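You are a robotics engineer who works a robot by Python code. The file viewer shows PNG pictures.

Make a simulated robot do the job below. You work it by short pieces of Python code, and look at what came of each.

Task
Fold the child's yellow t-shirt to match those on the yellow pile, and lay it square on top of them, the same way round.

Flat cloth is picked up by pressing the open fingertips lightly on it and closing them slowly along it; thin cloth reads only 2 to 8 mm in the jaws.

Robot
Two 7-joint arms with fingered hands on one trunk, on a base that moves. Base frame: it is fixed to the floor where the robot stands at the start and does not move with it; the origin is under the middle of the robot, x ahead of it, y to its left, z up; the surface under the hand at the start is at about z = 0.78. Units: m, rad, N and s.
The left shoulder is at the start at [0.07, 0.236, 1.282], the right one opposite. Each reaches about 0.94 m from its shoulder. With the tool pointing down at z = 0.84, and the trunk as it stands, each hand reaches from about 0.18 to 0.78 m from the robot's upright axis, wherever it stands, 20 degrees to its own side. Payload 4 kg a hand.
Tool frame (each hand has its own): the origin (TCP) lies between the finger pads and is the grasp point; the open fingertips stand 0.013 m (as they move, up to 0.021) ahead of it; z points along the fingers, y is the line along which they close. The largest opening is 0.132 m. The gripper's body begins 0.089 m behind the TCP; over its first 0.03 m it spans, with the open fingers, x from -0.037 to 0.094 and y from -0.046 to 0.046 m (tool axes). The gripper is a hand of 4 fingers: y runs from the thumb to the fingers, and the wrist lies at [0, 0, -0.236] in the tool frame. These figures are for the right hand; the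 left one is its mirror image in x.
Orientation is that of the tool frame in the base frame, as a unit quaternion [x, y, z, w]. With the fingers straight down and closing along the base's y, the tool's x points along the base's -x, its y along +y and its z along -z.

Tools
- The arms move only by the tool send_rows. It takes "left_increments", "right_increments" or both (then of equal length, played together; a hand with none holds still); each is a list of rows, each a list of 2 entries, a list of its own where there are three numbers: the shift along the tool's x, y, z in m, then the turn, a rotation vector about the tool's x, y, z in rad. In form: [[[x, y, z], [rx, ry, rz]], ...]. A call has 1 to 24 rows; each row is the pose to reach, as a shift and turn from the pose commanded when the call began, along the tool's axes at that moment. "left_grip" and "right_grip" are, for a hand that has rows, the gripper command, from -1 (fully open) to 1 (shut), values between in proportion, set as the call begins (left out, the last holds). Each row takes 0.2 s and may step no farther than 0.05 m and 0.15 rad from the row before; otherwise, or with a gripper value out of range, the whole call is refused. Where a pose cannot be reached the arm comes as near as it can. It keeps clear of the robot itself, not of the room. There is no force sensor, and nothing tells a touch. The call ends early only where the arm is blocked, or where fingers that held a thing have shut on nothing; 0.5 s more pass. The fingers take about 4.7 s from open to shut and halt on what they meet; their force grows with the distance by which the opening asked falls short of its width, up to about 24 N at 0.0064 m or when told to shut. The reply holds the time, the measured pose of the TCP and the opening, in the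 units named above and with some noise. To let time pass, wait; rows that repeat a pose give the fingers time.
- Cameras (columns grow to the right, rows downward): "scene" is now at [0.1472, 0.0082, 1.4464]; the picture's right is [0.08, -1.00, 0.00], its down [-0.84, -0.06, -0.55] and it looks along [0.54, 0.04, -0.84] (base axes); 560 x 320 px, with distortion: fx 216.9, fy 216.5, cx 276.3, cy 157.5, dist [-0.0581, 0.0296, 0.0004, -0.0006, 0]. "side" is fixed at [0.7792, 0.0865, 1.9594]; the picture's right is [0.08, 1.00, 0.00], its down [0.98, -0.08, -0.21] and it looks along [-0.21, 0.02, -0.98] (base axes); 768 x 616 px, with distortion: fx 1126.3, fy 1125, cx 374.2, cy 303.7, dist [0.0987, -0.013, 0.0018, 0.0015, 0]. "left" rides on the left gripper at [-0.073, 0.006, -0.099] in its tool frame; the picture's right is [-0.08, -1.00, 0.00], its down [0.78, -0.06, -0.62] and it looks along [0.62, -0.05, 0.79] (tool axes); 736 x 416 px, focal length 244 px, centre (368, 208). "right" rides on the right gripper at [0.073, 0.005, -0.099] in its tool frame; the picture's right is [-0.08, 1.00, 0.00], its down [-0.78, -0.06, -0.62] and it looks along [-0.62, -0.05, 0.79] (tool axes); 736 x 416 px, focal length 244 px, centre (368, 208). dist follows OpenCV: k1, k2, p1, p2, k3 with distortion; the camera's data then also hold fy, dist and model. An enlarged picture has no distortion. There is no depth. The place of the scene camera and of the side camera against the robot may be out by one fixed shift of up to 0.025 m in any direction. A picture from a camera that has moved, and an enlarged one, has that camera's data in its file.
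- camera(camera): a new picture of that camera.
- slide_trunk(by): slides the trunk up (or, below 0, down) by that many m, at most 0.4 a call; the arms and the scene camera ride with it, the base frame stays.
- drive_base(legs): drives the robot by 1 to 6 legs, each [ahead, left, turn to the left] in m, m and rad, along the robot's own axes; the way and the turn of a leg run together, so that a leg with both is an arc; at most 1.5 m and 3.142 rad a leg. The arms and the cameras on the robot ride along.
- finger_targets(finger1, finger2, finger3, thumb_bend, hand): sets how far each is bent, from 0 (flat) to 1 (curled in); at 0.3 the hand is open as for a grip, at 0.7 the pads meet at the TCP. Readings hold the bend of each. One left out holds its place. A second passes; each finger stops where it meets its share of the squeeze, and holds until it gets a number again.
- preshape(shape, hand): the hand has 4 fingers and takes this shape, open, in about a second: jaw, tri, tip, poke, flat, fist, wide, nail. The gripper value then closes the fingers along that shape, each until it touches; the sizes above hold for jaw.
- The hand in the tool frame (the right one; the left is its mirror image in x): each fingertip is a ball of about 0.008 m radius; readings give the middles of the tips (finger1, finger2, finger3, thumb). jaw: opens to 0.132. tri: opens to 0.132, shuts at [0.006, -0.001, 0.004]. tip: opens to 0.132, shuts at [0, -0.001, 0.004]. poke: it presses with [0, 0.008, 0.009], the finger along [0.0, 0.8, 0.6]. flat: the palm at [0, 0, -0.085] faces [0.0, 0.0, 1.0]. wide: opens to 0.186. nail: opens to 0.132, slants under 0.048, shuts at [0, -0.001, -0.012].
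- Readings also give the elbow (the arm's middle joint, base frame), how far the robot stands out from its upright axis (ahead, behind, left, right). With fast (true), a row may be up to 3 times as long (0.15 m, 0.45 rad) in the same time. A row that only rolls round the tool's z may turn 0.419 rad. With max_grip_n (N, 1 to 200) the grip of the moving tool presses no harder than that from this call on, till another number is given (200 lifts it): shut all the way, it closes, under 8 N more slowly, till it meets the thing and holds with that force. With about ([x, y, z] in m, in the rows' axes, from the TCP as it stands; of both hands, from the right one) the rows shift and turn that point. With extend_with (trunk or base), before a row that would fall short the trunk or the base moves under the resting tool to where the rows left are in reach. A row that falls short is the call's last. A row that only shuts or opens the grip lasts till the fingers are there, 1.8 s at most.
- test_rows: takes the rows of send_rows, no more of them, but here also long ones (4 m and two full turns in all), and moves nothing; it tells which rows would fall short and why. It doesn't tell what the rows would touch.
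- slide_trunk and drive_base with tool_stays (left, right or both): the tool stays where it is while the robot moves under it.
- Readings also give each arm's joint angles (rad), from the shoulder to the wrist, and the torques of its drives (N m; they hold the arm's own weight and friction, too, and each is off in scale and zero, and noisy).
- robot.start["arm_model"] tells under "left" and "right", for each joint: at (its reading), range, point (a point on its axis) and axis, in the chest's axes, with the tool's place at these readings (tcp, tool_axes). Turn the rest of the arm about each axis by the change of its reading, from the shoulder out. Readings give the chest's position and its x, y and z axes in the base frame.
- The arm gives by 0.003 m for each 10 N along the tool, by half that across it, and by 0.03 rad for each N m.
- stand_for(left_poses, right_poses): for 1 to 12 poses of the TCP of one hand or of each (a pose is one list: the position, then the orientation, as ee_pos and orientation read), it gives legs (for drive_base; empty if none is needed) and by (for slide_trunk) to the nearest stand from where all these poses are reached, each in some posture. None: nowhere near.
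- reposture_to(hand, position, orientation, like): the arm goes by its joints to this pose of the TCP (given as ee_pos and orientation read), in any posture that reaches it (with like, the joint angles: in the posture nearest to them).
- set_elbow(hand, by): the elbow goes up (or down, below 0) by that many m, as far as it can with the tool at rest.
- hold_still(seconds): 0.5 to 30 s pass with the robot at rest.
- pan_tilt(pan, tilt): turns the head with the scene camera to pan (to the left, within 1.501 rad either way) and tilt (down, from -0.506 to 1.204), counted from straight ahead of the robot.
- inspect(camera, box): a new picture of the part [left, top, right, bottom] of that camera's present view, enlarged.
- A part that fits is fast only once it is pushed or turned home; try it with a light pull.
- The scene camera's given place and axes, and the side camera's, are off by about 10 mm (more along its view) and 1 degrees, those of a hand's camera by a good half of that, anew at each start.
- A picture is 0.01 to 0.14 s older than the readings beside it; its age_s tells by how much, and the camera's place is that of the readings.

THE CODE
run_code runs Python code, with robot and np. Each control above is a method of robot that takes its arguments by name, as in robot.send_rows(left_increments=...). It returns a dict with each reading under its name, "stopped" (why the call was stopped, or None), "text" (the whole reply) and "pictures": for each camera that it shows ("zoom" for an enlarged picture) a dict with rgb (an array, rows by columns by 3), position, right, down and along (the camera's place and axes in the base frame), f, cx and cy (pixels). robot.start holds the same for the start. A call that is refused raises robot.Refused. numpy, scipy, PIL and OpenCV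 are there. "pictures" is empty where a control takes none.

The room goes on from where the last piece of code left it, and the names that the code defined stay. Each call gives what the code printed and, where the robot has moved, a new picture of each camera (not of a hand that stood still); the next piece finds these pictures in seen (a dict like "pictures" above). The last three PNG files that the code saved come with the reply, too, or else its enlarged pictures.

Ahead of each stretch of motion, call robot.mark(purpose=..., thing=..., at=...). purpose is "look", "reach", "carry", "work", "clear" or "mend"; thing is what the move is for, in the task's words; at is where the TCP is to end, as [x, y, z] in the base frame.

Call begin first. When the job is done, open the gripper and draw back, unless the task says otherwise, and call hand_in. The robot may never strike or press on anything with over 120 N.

Request:
begin()

```text
The code runs in /workdir/runs/start0.
clock: 0.0
left_ee_pos: [0.4689, 0.3322, 1.0043]
left_orientation: [0.003, 1.0, -0.003, -0.001]
left_grip_width: 0.1319
left_shape: jaw
left_bend: [0.3, 0.3, 0.3, 0.3]
left_fingertips: [[-0.0224, 0.0736, 0.0044], [0.0005, 0.0745, 0.0042], [0.0236, 0.0741, 0.005], [-0.0006, -0.0763, 0.005]]
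left_joint angles: [-0.679, 2.374, 0.424, 2.053, -0.918, 0.342, -2.108]
left_joint torques: [14.64, 8.05, 6.11, -3.96, -0.03, -0.1, 0.04]
left_elbow: [0.2548, 0.4679, 1.4659]
right_ee_pos: [0.5078, -0.094, 1.0468]
right_orientation: [0.004, 1.0, -0.003, -0.001]
right_grip_width: 0.1319
right_shape: jaw
right_bend: [0.3, 0.3, 0.3, 0.3]
right_fingertips: [[0.0239, 0.0739, 0.0053], [0.0001, 0.0738, 0.0056], [-0.0229, 0.0738, 0.0051], [-0.0001, -0.0749, 0.0038]]
right_joint angles: [2.061, 0.389, -1.981, 1.824, -1.255, 0.38, 1.407]
right_joint torques: [19.96, 1.26, 6.56, -3.63, -0.16, 0.02, 0.13]
right_elbow: [0.3688, -0.341, 1.4279]
trunk travel left (down, up): [-0.762, 0.178]
robot x, y, heading: [0.0021, 0.0003, 0.001]
stands out: [0.57, 0.29, 0.56, 0.41]
chest position: [0.0045, 0.0012, 1.2821]
chest axes: [[1.0, 0.0, -0.0035], [0.0, 1.0, -0.0009], [0.0035, 0.0009, 1.0]]
head pan, tilt: [0.075, 0.99]
at 0 s; pictures: scene, right, left, side
```

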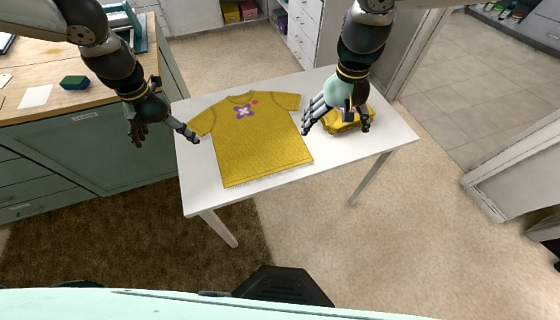

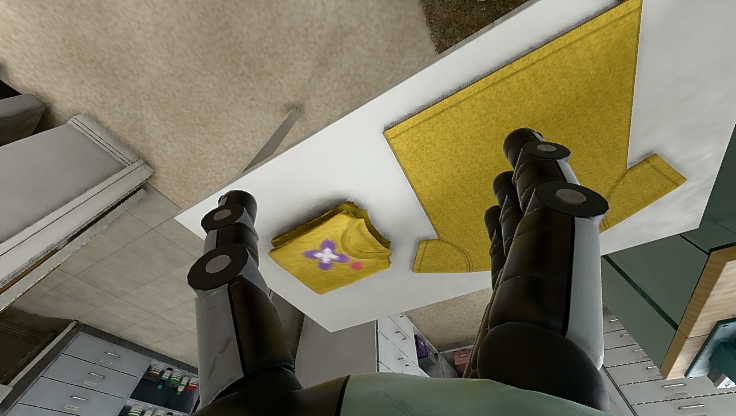

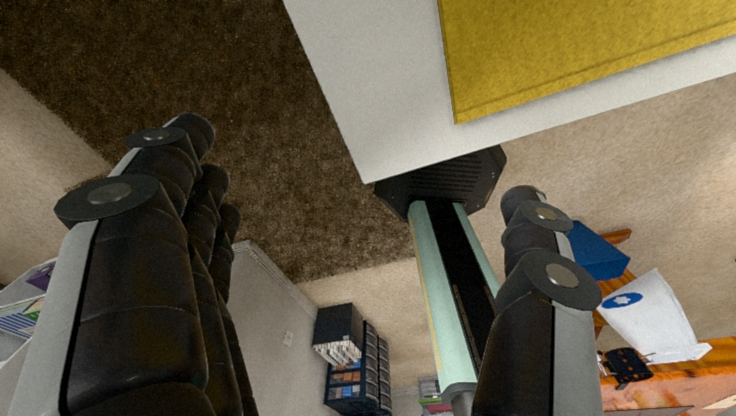

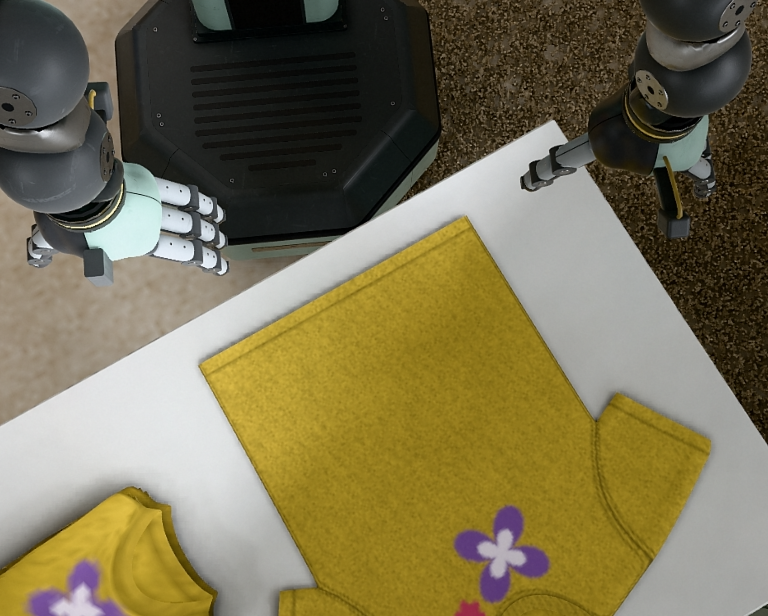

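```python
import numpy as np, cv2
from PIL import Image
print(robot.start.keys())
for k,v in robot.start['pictures'].items():
    print(k,{a:b for a,b in v.items() if a!='rgb'})
print(robot.start['arm_model'])
r=robot.inspect(camera='right',box=[250,180,420,310]); Image.fromarray(r['pictures']['zoom']['rgb']).save('a.png')
print({a:b for a,b in r['pictures']['zoom'].items() if a!='rgb'})
r=robot.inspect(camera='scene',box=[170,60,430,220]); Image.fromarray(r['pictures']['zoom']['rgb']).save('b.png')
r=robot.inspect(camera='side',box=[0,440,260,616]); Image.fromarray(r['pictures']['zoom']['rgb']).save('c.png')
```

```text
dict_keys(['stopped', 'text', 'clock', 'left_ee_pos', 'left_orientation', 'left_grip_width', 'left_shape', 'left_bend', 'left_fingertips', 'left_joint angles', 'left_joint torques', 'left_elbow', 'right_ee_pos', 'right_orientation', 'right_grip_width', 'right_shape', 'right_bend', 'right_fingertips', 'right_joint angles', 'right_joint torques', 'right_elbow', 'trunk travel left (down, up)', 'robot x, y, heading', 'stands out', 'chest position', 'chest axes', 'head pan, tilt', 'pictures', 'arm_model'])
scene {'position': array([0.1472, 0.0082, 1.4464]), 'right': array([ 7.530e-02, -9.972e-01,  6.000e-04]), 'down': array([-0.8357, -0.0634, -0.5455]), 'along': array([ 0.544 ,  0.0406, -0.8381]), 'f': 216.9, 'cx': 276.3, 'cy': 157.5, 'fy': 216.5, 'dist': array([-0.0581,  0.0296,  0.0004, -0.0006,  0.    ]), 'model': 'radial', 'age_s': 0.028}
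right {'position': array([ 0.4342, -0.0877,  1.1464]), 'right': array([ 0.0845,  0.9964, -0.0038]), 'down': array([ 0.7855, -0.0643,  0.6155]), 'along': array([ 0.613 , -0.0549, -0.7882]), 'f': 243.9, 'cx': 368.0, 'cy': 208.0, 'age_s': 0.057}
left {'position': array([0.5421, 0.3387, 1.1027]), 'right': array([ 0.0709, -0.9975,  0.0037]), 'down': array([-0.7834, -0.0534,  0.6192]), 'along': array([-0.6175, -0.0468, -0.7852]), 'f': 243.9, 'cx': 368.0, 'cy': 208.0, 'age_s': 0.02}
side {'position': array([0.7792, 0.0865, 1.9594]), 'right': array([0.0784, 0.9969, 0.    ]), 'down': array([ 0.9752, -0.0767, -0.2075]), 'along': array([-0.2068,  0.0163, -0.9782]), 'f': 1126.3, 'cx': 374.2, 'cy': 303.7, 'fy': 1125.0, 'dist': array([ 0.0987, -0.013 ,  0.0018,  0.0015,  0.    ]), 'model': 'radial', 'age_s': 0.021}
{'left': {'at': [-0.67858, 2.37312, 0.42342, 2.05198, -0.91822, 0.34174, -2.10888], 'range': [[-1.15192, 2.96706], [-0.40143, 2.56563], [-2.56563, 2.56563], [0.03491, 2.51327], [-1.46608, 1.46608], [-2.00713, 2.00713], [-3.00197, 3.00197]], 'point': [[0.0655, 0.1611, 0.0007], [0.0655, 0.2344, 0.0007], [0.1123, 0.3068, 0.0593], [0.2495, 0.4664, 0.185], [0.4377, 0.3181, 0.0365], [0.4608, 0.3312, -0.0373], [0.461, 0.331, -0.0923]], 'axis': [[0.0, -1.0, -0.0009], [0.7807, 0.0005, -0.625], [-0.4493, -0.6946, -0.5619], [-0.0752, 0.6561, -0.7509], [-0.8103, -0.4791, -0.3375], [-0.5074, 0.8617, -0.005], [-0.0047, 0.003, 1.0]], 'slides': [False, False, False, False, False, False, False], 'tcp': [0.4619, 0.3305, -0.2737], 'tool_axes': [[-1.0, 0.0058, -0.0047], [0.0058, 1.0, -0.003], [0.0047, -0.003, -1.0]]}, 'right': {'at': [2.06071, 0.39008, -1.9813, 1.82457, -1.25454, 0.38048, 1.40761], 'range': [[-1.15192, 2.96706], [-0.40143, 2.56563], [-2.56563, 2.56563], [0.03491, 2.51327], [-1.46608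, 1.46608], [-2.00713, 2.00713], [-3.00197, 3.00197]], 'point': [[0.0655, -0.1634, 0.0004], [0.0655, -0.2366, 0.0003], [0.1503, -0.2763, 0.0459], [0.364, -0.3422, 0.1466], [0.4699, -0.0903, 0.0773], [0.499, -0.0954, 0.0046], [0.4994, -0.0955, -0.0504]], 'axis': [[0.0, -1.0, -0.0009], [0.4737, 0.0008, -0.8807], [0.8145, -0.3806, 0.4378], [-0.3007, 0.3683, 0.8797], [0.913, -0.1555, 0.3772], [0.1686, 0.9857, -0.0016], [0.0058, -0.0026, -1.0]], 'slides': [False, False, False, False, False, False, False], 'tcp': [0.5004, -0.096, -0.2317], 'tool_axes': [[-1.0, 0.0062, -0.0059], [0.0062, 1.0, -0.0026], [0.0058, -0.0026, -1.0]]}}
{'position': array([ 0.4342, -0.0877,  1.1464]), 'right': array([ 0.0845,  0.9964, -0.0038]), 'down': array([ 0.7855, -0.0643,  0.6155]), 'along': array([ 0.613 , -0.0549, -0.7882]), 'f': 780.4, 'cx': 473.6, 'cy': 89.6, 'age_s': 0.057}
at 0 s; pictures: a.png, b.png, c.png
```

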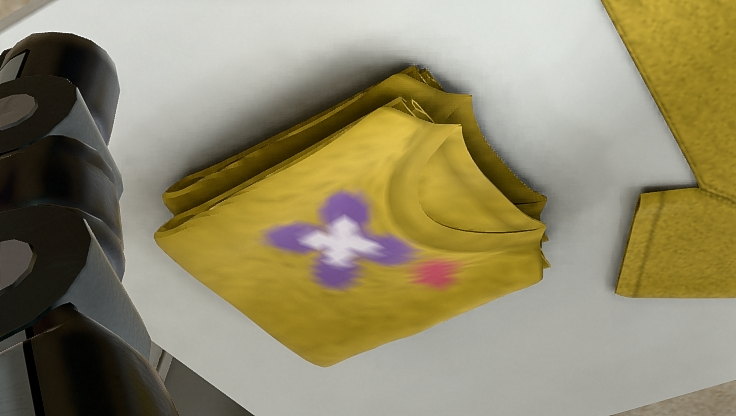

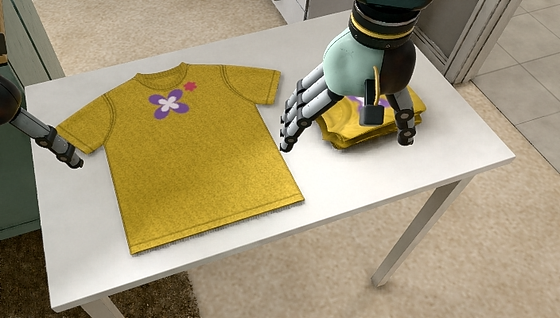

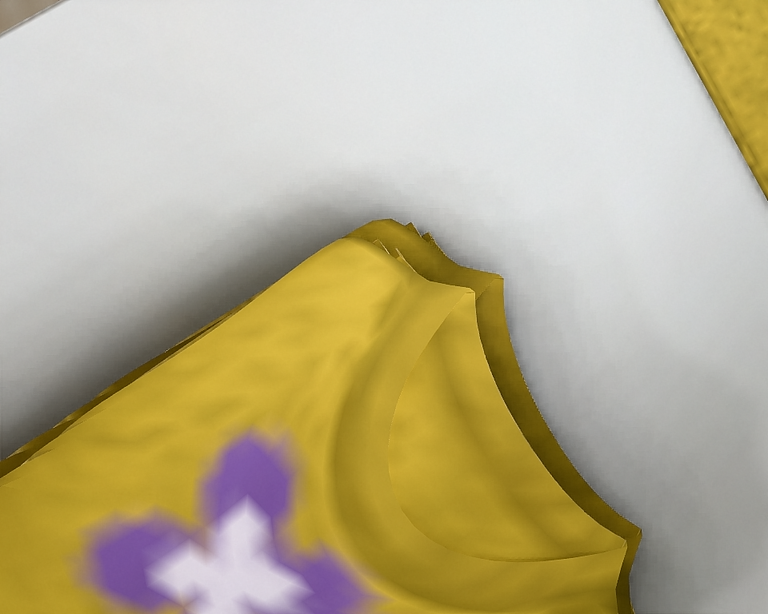

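```python
from scipy.spatial.transform import Rotation as Rot
def proj(c,P):
    P=np.asarray(P,float); d=P-c['position']
    x=d@c['right']; y=d@c['down']; z=d@c['along']
    x=x/z; y=y/z
    if 'dist' in c and c['dist'] is not None:
        k1,k2,p1,p2,k3=c['dist']; r2=x*x+y*y; k=1+k1*r2+k2*r2*r2+k3*r2**3
        x,y=x*k+2*p1*x*y+p2*(r2+2*x*x), y*k+p1*(r2+2*y*y)+2*p2*x*y
    u=c['f']*x+c['cx']; v=c.get('fy',c['f'])*y+c['cy']
    u=np.where(z>0,u,-1e4)
    return np.stack([u,v],-1)
def ray(c,uv):
    K=np.array([[c['f'],0,c['cx']],[0,c.get('fy',c['f']),c['cy']],[0,0,1]])
    D=np.array(c['dist']) if 'dist' in c and c['dist'] is not None else np.zeros(5)
    x,y=cv2.undistortPoints(np.array([[uv]],float),K,D)[0,0]
    d=x*c['right']+y*c['down']+c['along']; return d/np.linalg.norm(d)
def onz(c,uv,z=0.78):
    d=ray(c,uv); return c['position']+d*(z-c['position'][2])/d[2]
def tri(obs):
    A=np.zeros((3,3));b=np.zeros(3)
    for c,uv in obs:
        d=ray(c,uv);M=np.eye(3)-np.outer(d,d);A+=M;b+=M@c['position']
    p=np.linalg.solve(A,b)
    return p,[round(float(np.linalg.norm(np.cross(p-c['position'],ray(c,uv)))),4) for c,uv in obs]
def top(c,z=0.78,xr=(0.25,1.1),yr=(-0.65,0.55),s=800,grid=True):
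    xs=np.arange(xr[1],xr[0],-1/s); ys=np.arange(yr[1],yr[0],-1/s)
    X,Y=np.meshgrid(xs,ys,indexing='ij'); P=np.stack([X,Y,np.full_like(X,z)],-1)
    uv=proj(c,P).astype(np.float32)
    im=cv2.remap(np.ascontiguousarray(c['rgb']),uv[...,0],uv[...,1],cv2.INTER_CUBIC)
    if grid:
        for x in np.arange(np.ceil(xr[0]*10)/10,xr[1],0.1):
            r=int((xr[1]-x)*s); cv2.line(im,(0,r),(im.shape[1],r),(0,120,255),1); cv2.putText(im,'%.1f'%x,(2,r-2),0,0.45,(255,0,0),1)
        for y in np.arange(np.ceil(yr[0]*10)/10,yr[1],0.1):
            r=int((yr[1]-y)*s); cv2.line(im,(r,0),(r,im.shape[0]),(0,120,255),1); cv2.putText(im,'%.1f'%y,(r+2,12),0,0.45,(255,0,0),1)
    return im
S0=robot.start['pictures']
sz=robot.inspect(camera='scene',box=[170,60,430,220])['pictures']['zoom']
Image.fromarray(top(sz)).save('a.png')
Image.fromarray(top(S0['side'])).save('b.png')
Image.fromarray(top(S0['right'])).save('c.png')
print('hem L',tri([(S0['side'],(467,215)),(S0['left'],(455,124)),(S0['right'],(641,-3)),(sz,(131,255))]))
print('hem R',tri([(S0['side'],(200,366)),(S0['right'],(384,131)),(sz,(304,199))]))
print('table corner',tri([(S0['side'],(554,120)),(S0['left'],(362,183)),(sz,(51,306))]))
```

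```text
hem L (array([0.44032244, 0.21252382, 0.78349922]), [0.0016, 0.0034, 0.0044, 0.008])
hem R (array([ 0.57832879, -0.08502597,  0.77744132]), [0.0042, 0.0101, 0.0112])
table corner (array([0.33931438, 0.32340353, 0.77771904]), [0.0033, 0.0094, 0.0075])
at 0 s; pictures: a.png, b.png, c.png
```

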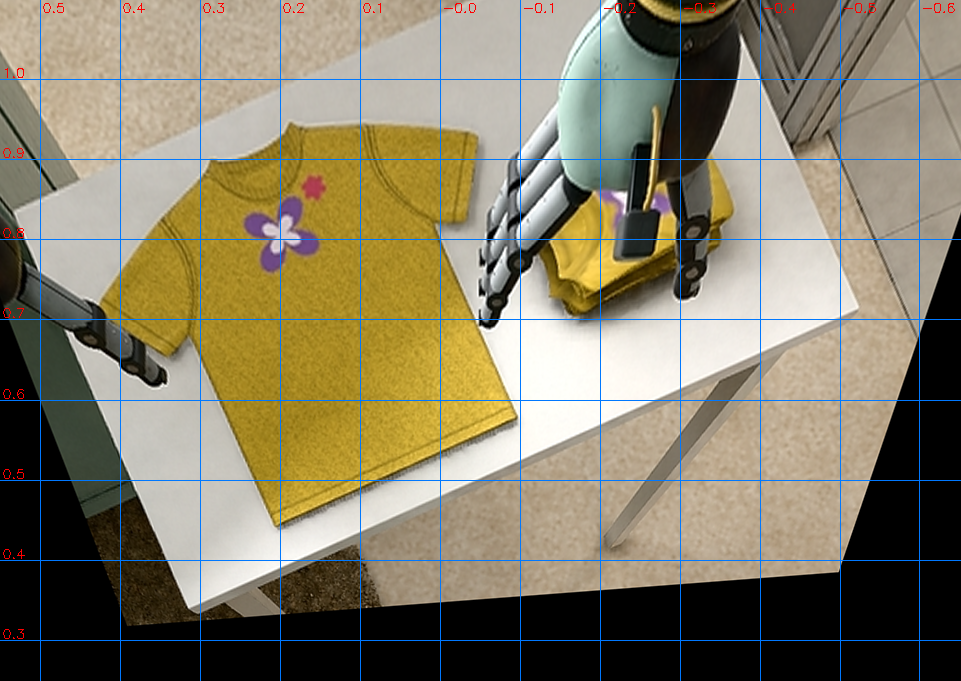

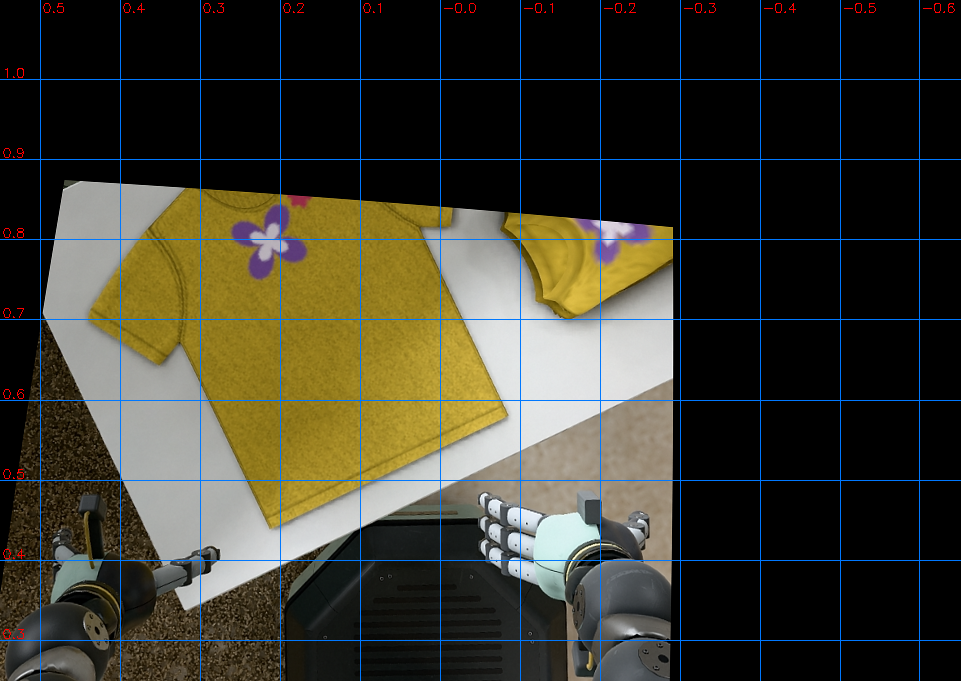

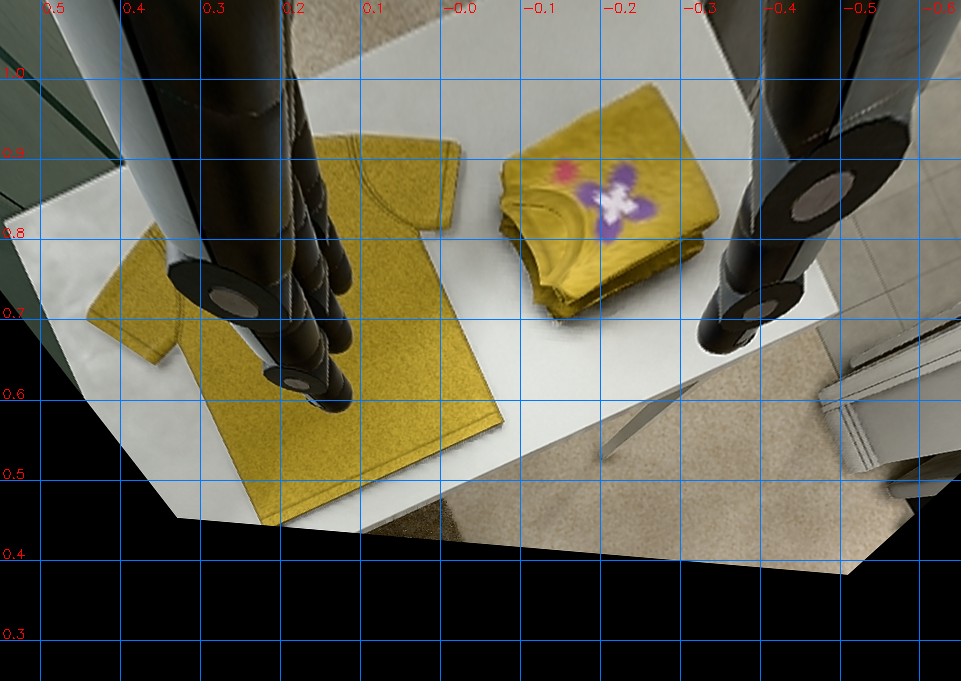

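```python
import time
rz=robot.inspect(camera='right',box=[250,180,420,310])['pictures']['zoom']
dz=robot.inspect(camera='side',box=[0,440,260,616])['pictures']['zoom']
for n,a,b in [('collar near',(461,125),(474,291)),('collar far',(545,229),(627,541)),('collar2 near',(471,95),(503,277)),('collar2 far',(546,197),(641,531)),('flower',(341,241),(232,592))]:
    print(n,tri([(rz,a),(dz,b)]))
for n,a,b in [('sleeveR low',(414,239),(279,592)),('armpitR',(438,239),(318,587)),('hemR',(384,131),(200,366)),('sleeveL low',(655,153),(616,393)),('sleeveL top',(687,180),(711,440))]:
    print(n,tri([(S0['right'],a),(S0['side'],b)]), onz(S0['right'],a,0.785), onz(S0['side'],b,0.785))
th=np.radians(24.5); A=np.array([np.cos(th),np.sin(th),0]); B=np.array([-np.sin(th),np.cos(th),0]); Z=np.array([0,0,1.])
def W(a,b,z=0): return a*A+b*B+z*Z
def T(p): p=np.asarray(p); return np.array([p@A,p@B,p[2]])
def topT(c,z=0.785,ar=(0.38,1.05),br=(-0.85,0.25),s=1000,grid=0.05,alpha=0.35):
    xs=np.arange(ar[1],ar[0],-1/s); ys=np.arange(br[1],br[0],-1/s)
    X,Y=np.meshgrid(xs,ys,indexing='ij'); P=X[...,None]*A+Y[...,None]*B+z*Z
    uv=proj(c,P).astype(np.float32)
    im=cv2.remap(np.ascontiguousarray(c['rgb']),uv[...,0],uv[...,1],cv2.INTER_CUBIC)
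    if grid:
        o=im.copy()
        for x in np.arange(np.ceil(ar[0]/grid)*grid,ar[1],grid):
            r=int(round((ar[1]-x)*s)); cv2.line(o,(0,r),(im.shape[1],r),(0,80,255),1)
        for y in np.arange(np.ceil(br[0]/grid)*grid,br[1],grid):
            r=int(round((br[1]-y)*s)); cv2.line(o,(r,0),(r,im.shape[0]),(0,80,255),1)
        im=cv2.addWeighted(o,alpha,im,1-alpha,0)
        for x in np.arange(np.ceil(ar[0]/grid)*grid,ar[1],grid):
            r=int(round((ar[1]-x)*s)); cv2.putText(im,'%.2f'%x,(2,r-2),0,0.4,(255,0,0),1)
        for y in np.arange(np.ceil(br[0]/grid)*grid,br[1],grid):
            r=int(round((br[1]-y)*s)); cv2.putText(im,'%.2f'%y,(r-16,12),0,0.36,(255,0,0),1)
    return im
def sv(im,n): Image.fromarray(im).save(n)
sv(topT(sz),'a.png'); sv(topT(S0['side']),'b.png'); sv(topT(rz,z=0.825,ar=(0.5,0.85),br=(-0.7,-0.33),s=2000),'c.png')
```

```text
collar near (array([ 0.72953448, -0.12295926,  0.79997811]), [0.0016, 0.0016])
collar far (array([ 0.81553722, -0.07563101,  0.80647082]), [0.0004, 0.0004])
collar2 near (array([ 0.72461687, -0.11674354,  0.77857637]), [0.0015, 0.0015])
collar2 far (array([ 0.81332055, -0.07374475,  0.7806308 ]), [0.001, 0.001])
flower (array([ 0.82182281, -0.20913003,  0.80143718]), [0.0007, 0.0007])
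sleeveR low (array([ 0.82003844, -0.01767171,  0.76882772]), [0.0039, 0.0039]) [ 0.8047987  -0.02421077  0.785     ] [ 0.81850022 -0.0125192   0.785     ]
armpitR (array([0.8168341 , 0.02717874, 0.777587  ]), [0.0008, 0.0008]) [0.8088299  0.02558864 0.785     ] [0.81686921 0.02680485 0.785     ]
hemR (array([ 0.57893247, -0.08007346,  0.76657593]), [0.0045, 0.0045]) [ 0.57046846 -0.07638683  0.785     ] [ 0.58331397 -0.08176407  0.785     ]
sleeveL low (array([0.64378338, 0.35113825, 0.78400876]), [0.002, 0.002]) [0.64189091 0.35153354 0.785     ] [0.64550952 0.34973423 0.785     ]
sleeveL top (array([0.70063058, 0.44044674, 0.78304487]), [0.0, 0.0]) [0.69917098 0.43764056 0.785     ] [0.70079447 0.43983307 0.785     ]
at 0 s; pictures: a.png, b.png, c.png
```

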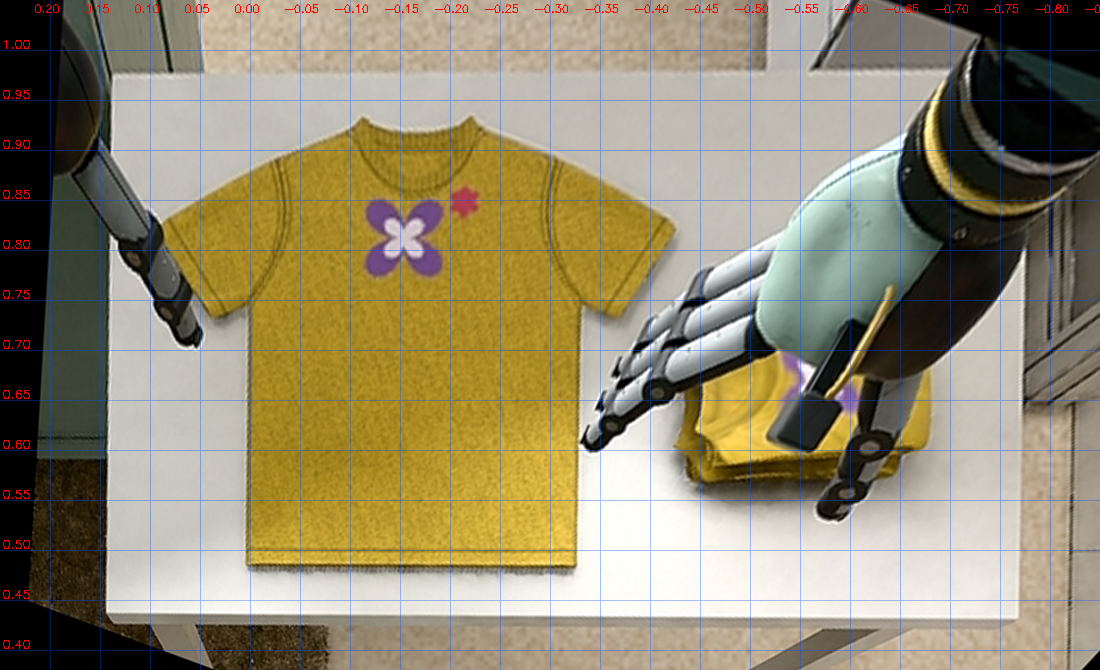

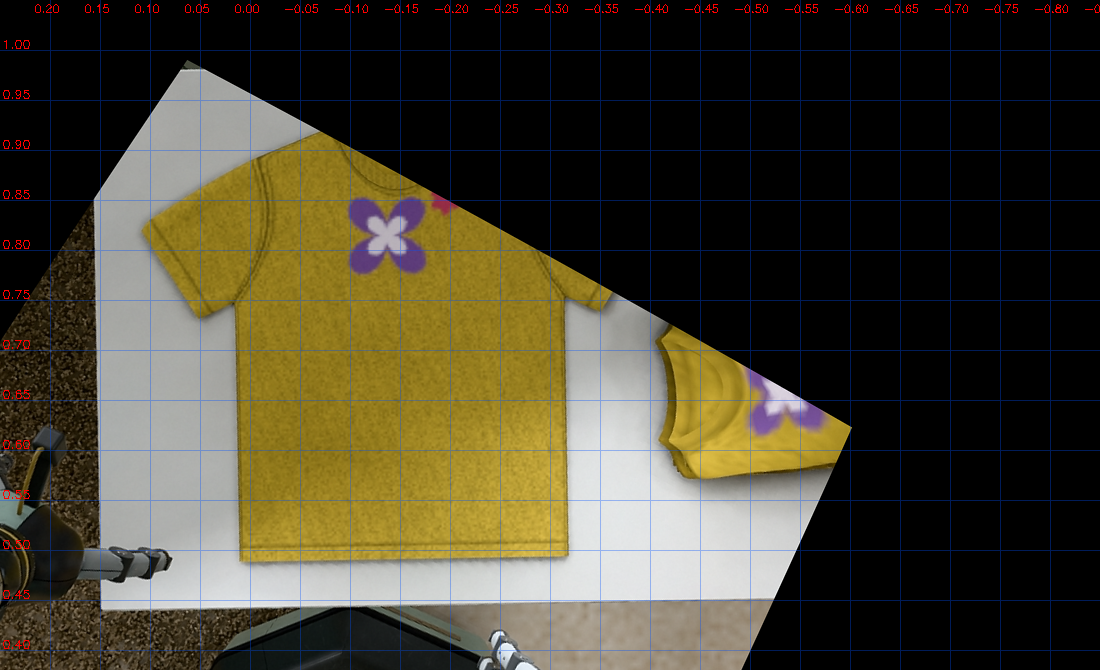

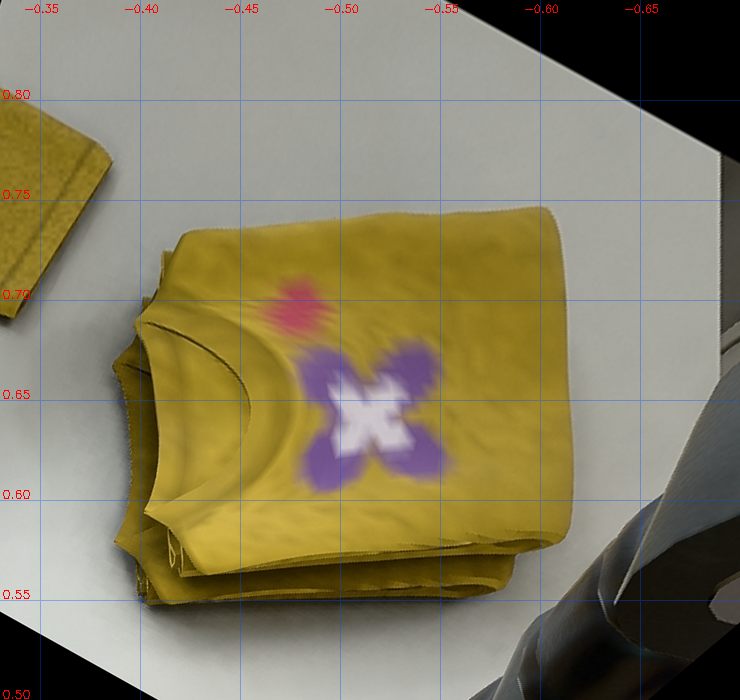

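```python
r=robot.inspect(camera='right',box=[262,192,372,256])['pictures']['zoom']; sv(cv2.resize(r['rgb'],None,fx=1.5,fy=1.5,interpolation=cv2.INTER_CUBIC),'a.png')
r=robot.inspect(camera='scene',box=[305,90,395,142])['pictures']['zoom']; sv(cv2.resize(r['rgb'],None,fx=2,fy=2,interpolation=cv2.INTER_CUBIC),'b.png')
r=robot.inspect(camera='left',box=[420,60,560,140])['pictures']['zoom']; sv(r['rgb'],'c.png')
```

```text
at 0 s; pictures: a.png, b.png, c.png
```

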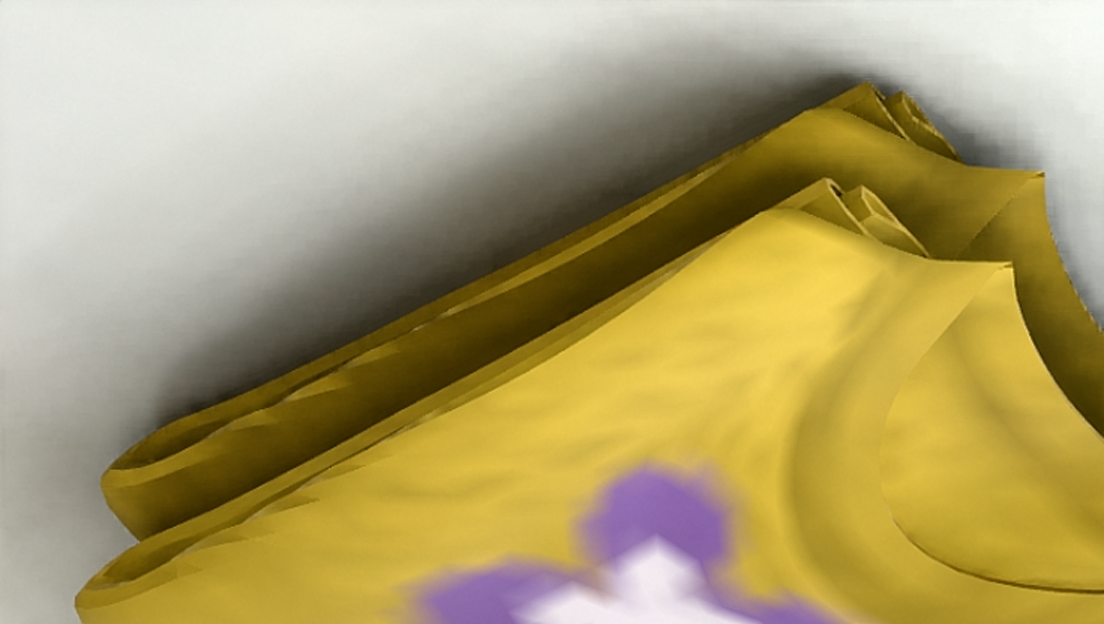

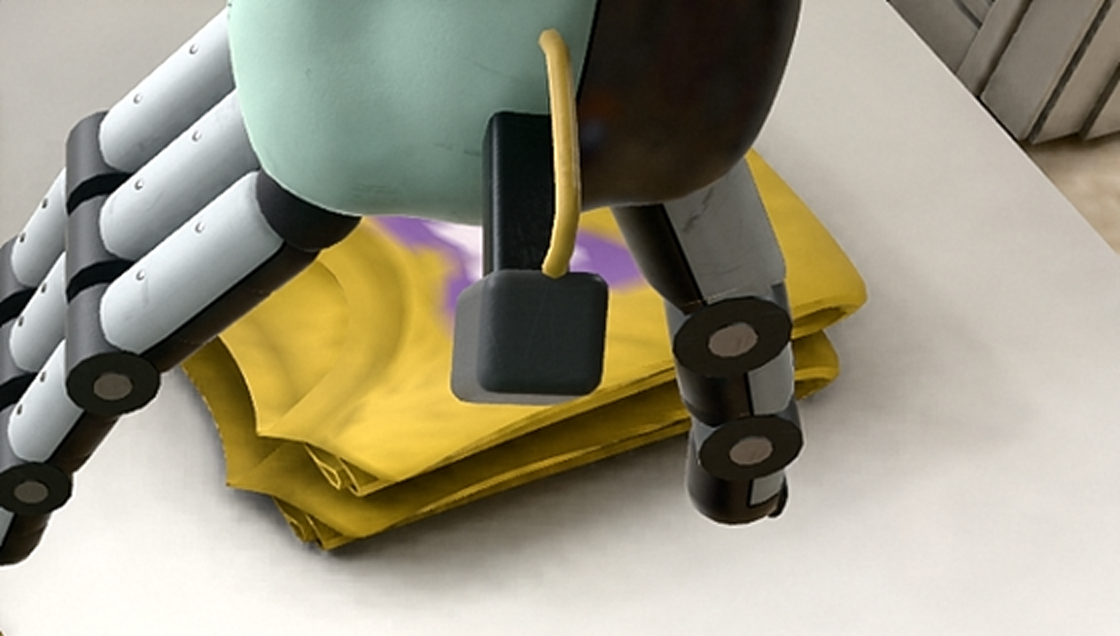

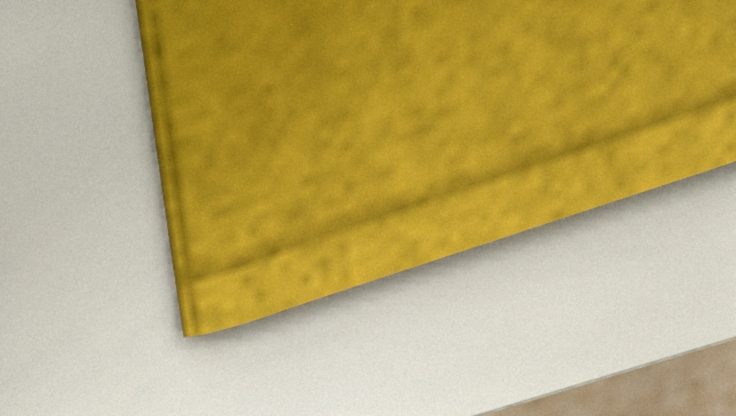

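```python
sc=S0['scene']
for n,uv,z in [('leg L foot',(236,246),0),('leg R foot',(351,204),0),('cab floor corner',(178,178),0),('cab floor left',(0,226),0),('cab top corner',(158,93),0.9),('cab top left',(0,126),0.9),('door frame',(461,183),0)]:
    print(n,T(onz(sc,uv,z)).round(3), onz(sc,uv,z).round(3))
for uv in [(117,45),(122,140),(225,250),(345,240),(440,135),(430,15)]:
    print(uv,onz(S0['side'],uv,0.2).round(3))
AM=robot.start['arm_model']
def fk(h,q,full=False):
    m=AM[h]; Rm=np.eye(3); t=np.zeros(3); pts=[]
    for i in range(7):
        p=np.array(m['point'][i]); ax=np.array(m['axis'][i]); ax=ax/np.linalg.norm(ax)
        pts.append(Rm@p+t)
        Ri=Rot.from_rotvec(ax*(q[i]-m['at'][i])).as_matrix()
        t=t+Rm@(p-Ri@p); Rm=Rm@Ri
    P=Rm@np.array(m['tcp'])+t; Rt=Rm@np.array(m['tool_axes']).T
    return (P,Rt,np.array(pts)) if full else (P,Rt)
from scipy.optimize import least_squares
def ik(h,P,Rt,q0,w=0.003):
    lo,hi=np.array(AM[h]['range']).T; q0=np.clip(q0,lo+1e-3,hi-1e-3); mid=(lo+hi)/2
    def f(q):
        p,r=fk(h,q); return np.r_[(p-P),0.3*Rot.from_matrix(r@Rt.T).as_rotvec(),w*(q-q0),0.004*((q-mid)/(hi-mid))**5]
    s=least_squares(f,q0,bounds=(lo,hi)); e=f(s.x)
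    return s.x,np.linalg.norm(e[:3]),np.linalg.norm(e[3:6])/0.3,np.min(np.minimum(s.x-lo,hi-s.x))
def Rd(az,tilt=0.,tdir=0.):
    # tool down, y at azimuth az (deg); z leaned by tilt toward azimuth tdir
    a=np.radians(az); y=np.array([np.cos(a),np.sin(a),0]); z=np.array([0,0,-1.]); R0=np.stack([np.cross(y,z),y,z],1)
    d=np.array([np.cos(np.radians(tdir)),np.sin(np.radians(tdir)),0]); ax=np.cross(z,d)
    return Rot.from_rotvec(ax*np.radians(tilt)).as_matrix()@R0
for h,sg in [('left',1),('right',-1)]:
    q=np.array(AM[h]['at'])
    for P,tl in [((0.4,0.14,0.95),0),((0.32,0.14,0.8),0),((0.33,0.14,1.0),0),((0.33,0.14,1.15),0),((0.33,0.14,1.27),0),((0.33,0.14,1.27),40),((0.45,0.14,1.15),20),((0.6,0.14,0.95),0),((0.73,0.14,0.8),0),((0.73,0.03,0.8),0),((0.73,-0.15,0.8),0),((0.45,0.22,0.8),0),((0.45,-0.06,0.8),0),((0.33,0.07,0.8),0)]:
        p=np.array([P[0],sg*P[1],P[2]-1.282])
        q,e,er,m=ik(h,p,Rd(180,tl,0),q); print(h,P,tl,q.round(2),round(e,4),round(er,3),round(m,2),fk(h,q,True)[2][3].round(2))
```

```text
leg L foot [0.48  0.092 0.   ] [0.399 0.282 0.   ]
leg R foot [ 0.472 -0.738  0.   ] [ 0.736 -0.476  0.   ]
cab floor corner [1.103 0.383 0.   ] [0.845 0.806 0.   ]
cab floor left [1.143 1.531 0.   ] [0.406 1.867 0.   ]
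cab top corner [0.903 0.145 0.9  ] [0.761 0.506 0.9  ]
cab top left [0.911 0.652 0.9  ] [0.558 0.971 0.9  ]
door frame [ 0.32  -1.617  0.   ] [ 0.962 -1.339  0.   ]
(117, 45) [-0.066 -0.277  0.2  ]
(122, 140) [ 0.101 -0.275  0.2  ]
(225, 250) [ 0.3   -0.117  0.2  ]
(345, 240) [0.298 0.077 0.2  ]
(440, 135) [0.132 0.246 0.2  ]
(430, 15) [-0.08   0.248  0.2  ]
left (0.4, 0.14, 0.95) 0 [-1.15  2.57  1.    2.23 -1.08  0.08  0.  ] 0.0066 0.02 0.0 [0.35 0.4  0.11]
left (0.32, 0.14, 0.8) 0 [-1.15  2.57  0.47  2.36 -0.55 -0.24 -0.15] 0.0712 0.136 0.0 [0.35 0.41 0.1 ]
left (0.33, 0.14, 1.0) 0 [-1.03  2.57  1.09  2.48 -1.12  0.16  0.26] 0.0003 0.001 0.0 [0.33 0.4  0.15]
left (0.33, 0.14, 1.15) 0 [-0.64  2.48  1.25  2.43 -1.17  0.67  0.22] 0.0001 0.0 0.08 [0.25 0.42 0.23]
left (0.33, 0.14, 1.27) 0 [-0.32  2.54  1.18  2.21 -1.25  1.02  0.01] 0.0001 0.001 0.02 [0.17 0.41 0.28]
left (0.33, 0.14, 1.27) 40 [-0.4   2.53  1.68  2.51 -1.47  0.61  0.38] 0.032 0.08 0.0 [0.18 0.41 0.28]
left (0.45, 0.14, 1.15) 20 [-0.72  2.53  1.19  2.32 -1.24  0.25  0.09] 0.0001 0.0 0.04 [0.27 0.41 0.22]
left (0.6, 0.14, 0.95) 0 [-1.15  2.57  0.92  1.74 -0.95  0.24 -0.42] 0.0531 0.155 0.0 [0.35 0.4  0.11]
left (0.73, 0.14, 0.8) 0 [-1.15  2.57  0.6   1.66 -0.5   0.18 -0.48] 0.1783 0.322 0.0 [0.35 0.41 0.1 ]
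left (0.73, 0.03, 0.8) 0 [-1.15  2.57  0.69  1.75 -0.5   0.13 -0.4 ] 0.224 0.394 0.0 [0.35 0.41 0.1 ]
left (0.73, -0.15, 0.8) 0 [-1.15  2.57  0.81  1.87 -0.47  0.08 -0.29] 0.3208 0.52 0.0 [0.35 0.4  0.11]
left (0.45, 0.22, 0.8) 0 [-1.15  2.57  0.43  2.03 -0.54 -0.03 -0.34] 0.0457 0.082 0.0 [0.35 0.41 0.1 ]
left (0.45, -0.06, 0.8) 0 [-1.15  2.57  0.75  2.19 -0.56 -0.05 -0.12] 0.1878 0.346 0.0 [0.35 0.41 0.1 ]
left (0.33, 0.07, 0.8) 0 [-1.15  2.57  0.58  2.36 -0.57 -0.19 -0.1 ] 0.1065 0.206 0.0 [0.35 0.41 0.1 ]
right (0.4, 0.14, 0.95) 0 [ 1.96  0.54 -2.11  2.21 -1.11  0.08  0.03] 0.0 0.0 0.3 [ 0.36 -0.39  0.1 ]
right (0.32, 0.14, 0.8) 0 [ 1.49  0.52 -2.15  2.19 -1.08 -0.4   0.02] 0.0 0.0 0.32 [ 0.38 -0.39 -0.04]
right (0.33, 0.14, 1.0) 0 [ 2.06  0.59 -1.99  2.48 -1.17  0.15  0.26] 0.0002 0.0 0.04 [ 0.34 -0.4   0.13]
right (0.33, 0.14, 1.15) 0 [ 2.48  0.65 -1.86  2.42 -1.2   0.67  0.22] 0.0001 0.0 0.09 [ 0.25 -0.42  0.23]
right (0.33, 0.14, 1.27) 0 [ 2.78  0.6  -1.91  2.2  -1.29  1.01  0.  ] 0.0001 0.0 0.17 [ 0.18 -0.41  0.28]
right (0.33, 0.14, 1.27) 40 [ 2.74  0.6  -1.46  2.51 -1.47  0.61  0.39] 0.0312 0.078 0.0 [ 0.18 -0.41  0.28]
right (0.45, 0.14, 1.15) 20 [ 2.44  0.6  -1.97  2.31 -1.22  0.26  0.1 ] 0.0 0.0 0.2 [ 0.27 -0.41  0.23]
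right (0.6, 0.14, 0.95) 0 [ 1.87  0.31 -2.18  1.4  -1.11  0.36 -0.47] 0.0001 0.0 0.36 [ 0.39 -0.32  0.08]
right (0.73, 0.14, 0.8) 0 [ 1.38 -0.12 -2.57  0.32 -0.84  0.76 -0.69] 0.0187 0.059 0.0 [ 0.4  -0.18 -0.09]
right (0.73, 0.03, 0.8) 0 [ 1.38 -0.26 -2.57  0.32 -0.82  0.73 -0.54] 0.0322 0.099 0.0 [ 0.39 -0.13 -0.09]
right (0.73, -0.15, 0.8) 0 [ 1.44 -0.4  -2.57  0.45 -0.64  0.64 -0.22] 0.0754 0.221 0.0 [ 0.37 -0.09 -0.07]
right (0.45, 0.22, 0.8) 0 [ 1.64  0.65 -2.26  1.86 -0.94 -0.12 -0.41] 0.0001 0.0 0.31 [ 0.36 -0.43  0.  ]
right (0.45, -0.06, 0.8) 0 [ 1.48 -0.05 -2.02  1.44 -1.12 -0.03 -0.06] 0.0 0.0 0.35 [ 0.41 -0.19 -0.04]
right (0.33, 0.07, 0.8) 0 [ 1.48  0.3  -2.1   2.08 -1.11 -0.33  0.15] 0.0 0.0 0.35 [ 0.4  -0.31 -0.04]
at 0 s; pictures: none, as the robot has not moved
```

```python
rng=np.random.default_rng(0)
lo,hi=np.array(AM['left']['range']).T
p=np.array([0.4,0.14,0.95-1.282]); sols=[]
for i in range(40):
    q,e,er,m=ik('left',p,Rd(180),rng.uniform(lo,hi),w=0.0005)
    if e<1e-3 and er<1e-2: sols.append((m,q))
for m,q in sorted(sols,key=lambda s:-s[0])[:10]: print(round(m,2),q.round(2),fk('left',q,True)[2][3].round(2))
```

```text
0.3 [ 1.92  0.57 -2.07  2.21 -1.16  0.07  0.01] [0.36 0.4  0.09]
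0.3 [ 1.93  0.56 -2.08  2.21 -1.15  0.07  0.02] [0.36 0.4  0.1 ]
0.3 [ 1.93  0.56 -2.08  2.21 -1.14  0.07  0.02] [0.36 0.4  0.1 ]
0.3 [ 1.93  0.56 -2.08  2.21 -1.14  0.07  0.02] [0.36 0.4  0.1 ]
0.3 [ 1.93  0.56 -2.08  2.21 -1.14  0.07  0.02] [0.36 0.4  0.1 ]
0.3 [ 1.94  0.55 -2.09  2.21 -1.13  0.07  0.02] [0.36 0.39 0.1 ]
at 0 s; pictures: none, as the robot has not moved
```

```python
qn=np.array([1.8,0.4,-2.1,1.8,-1.1,0.1,0.0])
for tz in [0.0,-0.06,-0.12]:
    print('trunk',tz)
    for x in [0.24,0.28,0.33,0.45,0.62,0.66,0.70,0.73]:
        row=[]
        for y in [0.25,0.14,0.06,0.0,-0.08,-0.16,-0.24]:
            q,e,er,m=ik('left',np.array([x,y,0.79-1.282-tz]),Rd(180),qn,w=0.001)
            row.append('%5.2f'%m if e<0.002 and er<0.01 else '   --')
        print(x,' '.join(row))
for tz in [0,-0.06,-0.12]:
  for x,z,tl in [(0.26,1.27,0),(0.28,1.27,0),(0.3,1.27,0),(0.28,1.27,-15),(0.33,1.15,0),(0.35,1.05,0),(0.33,0.95,0),(0.3,0.88,0)]:
    q,e,er,m=ik('left',np.array([x,0.14,z-1.282-tz]),Rd(180,tl,0),qn,w=0.001); print(tz,x,z,tl,q.round(2),round(e,4),round(m,2))
```

```text
trunk 0.0
0.24  0.12  0.17  0.28  0.31  0.19  0.03    --
0.28  0.21  0.25  0.33  0.34  0.24  0.06    --
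0.33  0.33  0.34  0.35  0.35  0.28  0.09    --
0.45  0.37  0.37  0.37  0.36  0.30  0.07    --
0.62  0.37  0.36  0.34  0.22    --    --    --
0.66  0.35  0.34  0.21    --    --    --    --
0.7  0.00    --    --    --    --    --    --
0.73    --    --    --    --    --    --    --
trunk -0.06
0.24    --  0.02  0.14  0.27  0.17  0.01    --
0.28  0.06  0.11  0.22  0.35  0.23  0.05    --
0.33  0.19  0.24  0.34  0.36  0.28  0.09    --
0.45  0.32  0.35  0.36  0.36  0.31  0.09    --
0.62  0.33  0.34  0.33  0.29  0.00    --    --
0.66  0.32  0.32  0.31  0.11    --    --    --
0.7  0.25  0.10    --    --    --    --    --
0.73    --    --    --    --    --    --    --
trunk -0.12
0.24    --    --  0.02  0.16  0.17  0.00    --
0.28    --    --  0.11  0.24  0.23  0.05    --
0.33  0.08  0.13  0.24  0.36  0.28  0.09    --
0.45  0.28  0.33  0.36  0.37  0.32  0.10    --
0.62  0.30  0.32  0.32  0.30  0.04    --    --
0.66  0.29  0.30  0.29  0.16    --    --    --
0.7  0.27  0.24  0.00    --    --    --    --
0.73    --    --    --    --    --    --    --
0 0.26 1.27 0 [ 2.77  0.71 -1.67  2.38 -1.29  1.12  0.23] 0.0001 0.13
0 0.28 1.27 0 [ 2.78  0.68 -1.75  2.34 -1.29  1.08  0.16] 0.0001 0.17
0 0.3 1.27 0 [ 2.78  0.66 -1.82  2.29 -1.29  1.05  0.09] 0.0001 0.17
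0 0.28 1.27 -15 [ 2.77  0.6  -1.96  2.2  -1.27  1.25 -0.02] 0.0001 0.19
0 0.33 1.15 0 [ 2.5   0.66 -1.89  2.43 -1.18  0.67  0.22] 0.0001 0.09
0 0.35 1.05 0 [ 2.24  0.6  -2.01  2.43 -1.14  0.34  0.2 ] 0.0001 0.09
0 0.33 0.95 0 [ 1.94  0.56 -2.07  2.44 -1.14 -0.01  0.23] 0.0001 0.08
0 0.3 0.88 0 [ 1.7   0.52 -2.12  2.42 -1.15 -0.26  0.23] 0.0001 0.1
-0.06 0.26 1.27 0 [ 2.97  0.63 -1.81  2.21 -1.39  1.26 -0.01] 0.0003 0.0
-0.06 0.28 1.27 0 [ 2.97  0.6  -1.88  2.17 -1.38  1.23 -0.07] 0.0002 0.0
-0.06 0.3 1.27 0 [ 2.96  0.57 -1.94  2.12 -1.37  1.2  -0.13] 0.0002 0.01
-0.06 0.28 1.27 -15 [ 2.97  0.45 -2.11  2.03 -1.41  1.42 -0.32] 0.0005 0.0
-0.06 0.33 1.15 0 [ 2.64  0.65 -1.88  2.34 -1.23  0.85  0.13] 0.0001 0.18
-0.06 0.35 1.05 0 [ 2.4   0.63 -1.96  2.4  -1.16  0.53  0.18] 0.0001 0.11
-0.06 0.33 0.95 0 [ 2.13  0.59 -2.02  2.48 -1.13  0.19  0.26] 0.0002 0.03
-0.06 0.3 0.88 0 [ 1.89  0.54 -2.06  2.51 -1.16 -0.08  0.32] 0.0005 0.0
-0.12 0.26 1.27 0 [ 2.97  0.59 -1.78  2.1  -1.47  1.29 -0.09] 0.0326 0.0
-0.12 0.28 1.27 0 [ 2.97  0.56 -1.85  2.05 -1.47  1.26 -0.16] 0.0316 0.0
-0.12 0.3 1.27 0 [ 2.97  0.53 -1.92  2.   -1.47  1.24 -0.23] 0.0299 0.0
-0.12 0.28 1.27 -15 [ 2.97  0.45 -2.06  1.96 -1.47  1.46 -0.35] 0.0383 0.0
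-0.12 0.33 1.15 0 [ 2.79  0.61 -1.92  2.21 -1.29  1.01 -0.  ] 0.0001 0.18
-0.12 0.35 1.05 0 [ 2.54  0.63 -1.94  2.34 -1.19  0.72  0.13] 0.0001 0.17
-0.12 0.33 0.95 0 [ 2.3   0.62 -1.96  2.49 -1.14  0.4   0.27] 0.0002 0.02
-0.12 0.3 0.88 0 [ 1.77  0.62 -1.66  2.51 -1.46  0.15  0.32] 0.0103 0.0
at 0 s; pictures: none, as the robot has not moved
```

```python
def Rq(q): return Rot.from_quat(q).as_matrix()
def tips(r,h): return np.array(r[h+'_ee_pos'])+np.array(r[h+'_fingertips'])@Rq(r[h+'_orientation']).T
def leg_to(r,a,b,hd):
    x,y,h=r['robot x, y, heading']; tgt=W(a,b)[:2]; dth=th+np.radians(hd)-h
    d=tgt-np.array([x,y]); c,s=np.cos(h+dth/2),np.sin(h+dth/2)
    v=np.array([c*d[0]+s*d[1],-s*d[0]+c*d[1]])/np.sinc(dth/2/np.pi)
    return [float(v[0]),float(v[1]),float(dth)]
def show(r):
    print('stopped',r['stopped'],'t',r['clock'])
    for h in ['left','right']:
        print(h,T(r[h+'_ee_pos']).round(4),'w',r[h+'_grip_width'],'q',np.round(r[h+' joint angles' if h+' joint angles' in r else h+'_joint angles'],2),'tq',r[h+'_joint torques'])
        print('   tipsT',np.array([T(p) for p in tips(r,h)]).round(4).tolist(),'bend',r[h+'_bend'])
    x,y,hh=r['robot x, y, heading']; print('base',T([x,y,0]).round(4),round(np.degrees(hh-th),2),'chest z',r['chest position'][2])
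st=robot.start
for h in ['left','right']: print(h,proj(S0['side'],tips(st,h)).round(1).tolist(),proj(S0['scene'],tips(st,h)).round(1).tolist())
lg=leg_to(st,0.24,-0.17,0); print(lg)
robot.mark(purpose='reach',thing="yellow t-shirt's hem",at=W(0.51,-0.02,0.79).tolist())
last=robot.drive_base(legs=[lg]); print(last['text']); show(last)
```

```text
left [[709.4, 184.3], [707.2, 159.5], [703.1, 135.2], [536.7, 173.2]] [[139.8, 132.1], [135.8, 138.6], [132.3, 145.8], [190.5, 141.8]]
right [[222.0, 199.3], [223.1, 226.4], [224.3, 252.6], [44.1, 237.5]] [[298.4, 133.1], [298.7, 125.7], [298.9, 118.8], [359.3, 129.0]]
[0.27047865371468266, -0.11606660847571496, 0.4266056667386107]
clock: 2.7
left_ee_pos: [0.5744, 0.4415, 1.0036]
left_orientation: [-0.21, 0.978, -0.003, -0.002]
left_grip_width: 0.1319
left_shape: jaw
left_bend: [0.3, 0.3, 0.3, 0.3]
left_fingertips: [[-0.0224, 0.0736, 0.0044], [0.0005, 0.0745, 0.0042], [0.0236, 0.0741, 0.005], [-0.0006, -0.0763, 0.005]]
left_joint angles: [-0.681, 2.375, 0.424, 2.049, -0.918, 0.344, -2.11]
left_joint torques: [15.02, 7.48, 6.1, -3.34, -0.11, -0.2, 0.08]
left_elbow: [0.323, 0.4748, 1.4657]
right_ee_pos: [0.7864, 0.0696, 1.0458]
right_orientation: [-0.21, 0.978, -0.003, -0.001]
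right_grip_width: 0.1319
right_shape: jaw
right_bend: [0.3, 0.3, 0.3, 0.3]
right_fingertips: [[0.0239, 0.0739, 0.0053], [0.0001, 0.0738, 0.0056], [-0.0229, 0.0738, 0.0051], [-0.0001, -0.0749, 0.0038]]
right_joint angles: [2.059, 0.389, -1.983, 1.822, -1.255, 0.382, 1.407]
right_joint torques: [21.18, 1.9, 7.3, -2.57, -0.23, 0.06, 0.17]
right_elbow: [0.7619, -0.2121, 1.4271]
trunk travel left (down, up): [-0.762, 0.178]
robot x, y, heading: [0.286, -0.0567, 0.428]
stands out: [0.57, 0.29, 0.56, 0.41]
chest position: [0.2889, -0.0526, 1.2821]
chest axes: [[0.9098, 0.415, -0.0044], [-0.415, 0.9098, -0.0008], [0.0037, 0.0025, 1.0]]
head pan, tilt: [0.075, 0.99]
stopped None t 2.7
left [0.7058 0.1635 1.0036] w 0.1319 q [-0.68  2.38  0.42  2.05 -0.92  0.34 -2.11] tq [15.02, 7.48, 6.1, -3.34, -0.11, -0.2, 0.08]
   tipsT [[0.7285, 0.237, 0.9987], [0.7056, 0.238, 0.999], [0.6825, 0.2377, 0.9983], [0.706, 0.0872, 0.999]] bend [0.3, 0.3, 0.3, 0.3]
right [ 0.7445 -0.2628  1.0458] w 0.1319 q [ 2.06  0.39 -1.98  1.82 -1.25  0.38  1.41] tq [21.18, 1.9, 7.3, -2.57, -0.23, 0.06, 0.17]
   tipsT [[0.7209, -0.1888, 1.0402], [0.7447, -0.189, 1.0398], [0.7677, -0.1891, 1.0402], [0.7442, -0.3377, 1.0424]] bend [0.3, 0.3, 0.3, 0.3]
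base [ 0.2367 -0.1702  0.    ] 0.02 chest z 1.2821
at 3 s; pictures: scene, right, left, side
```

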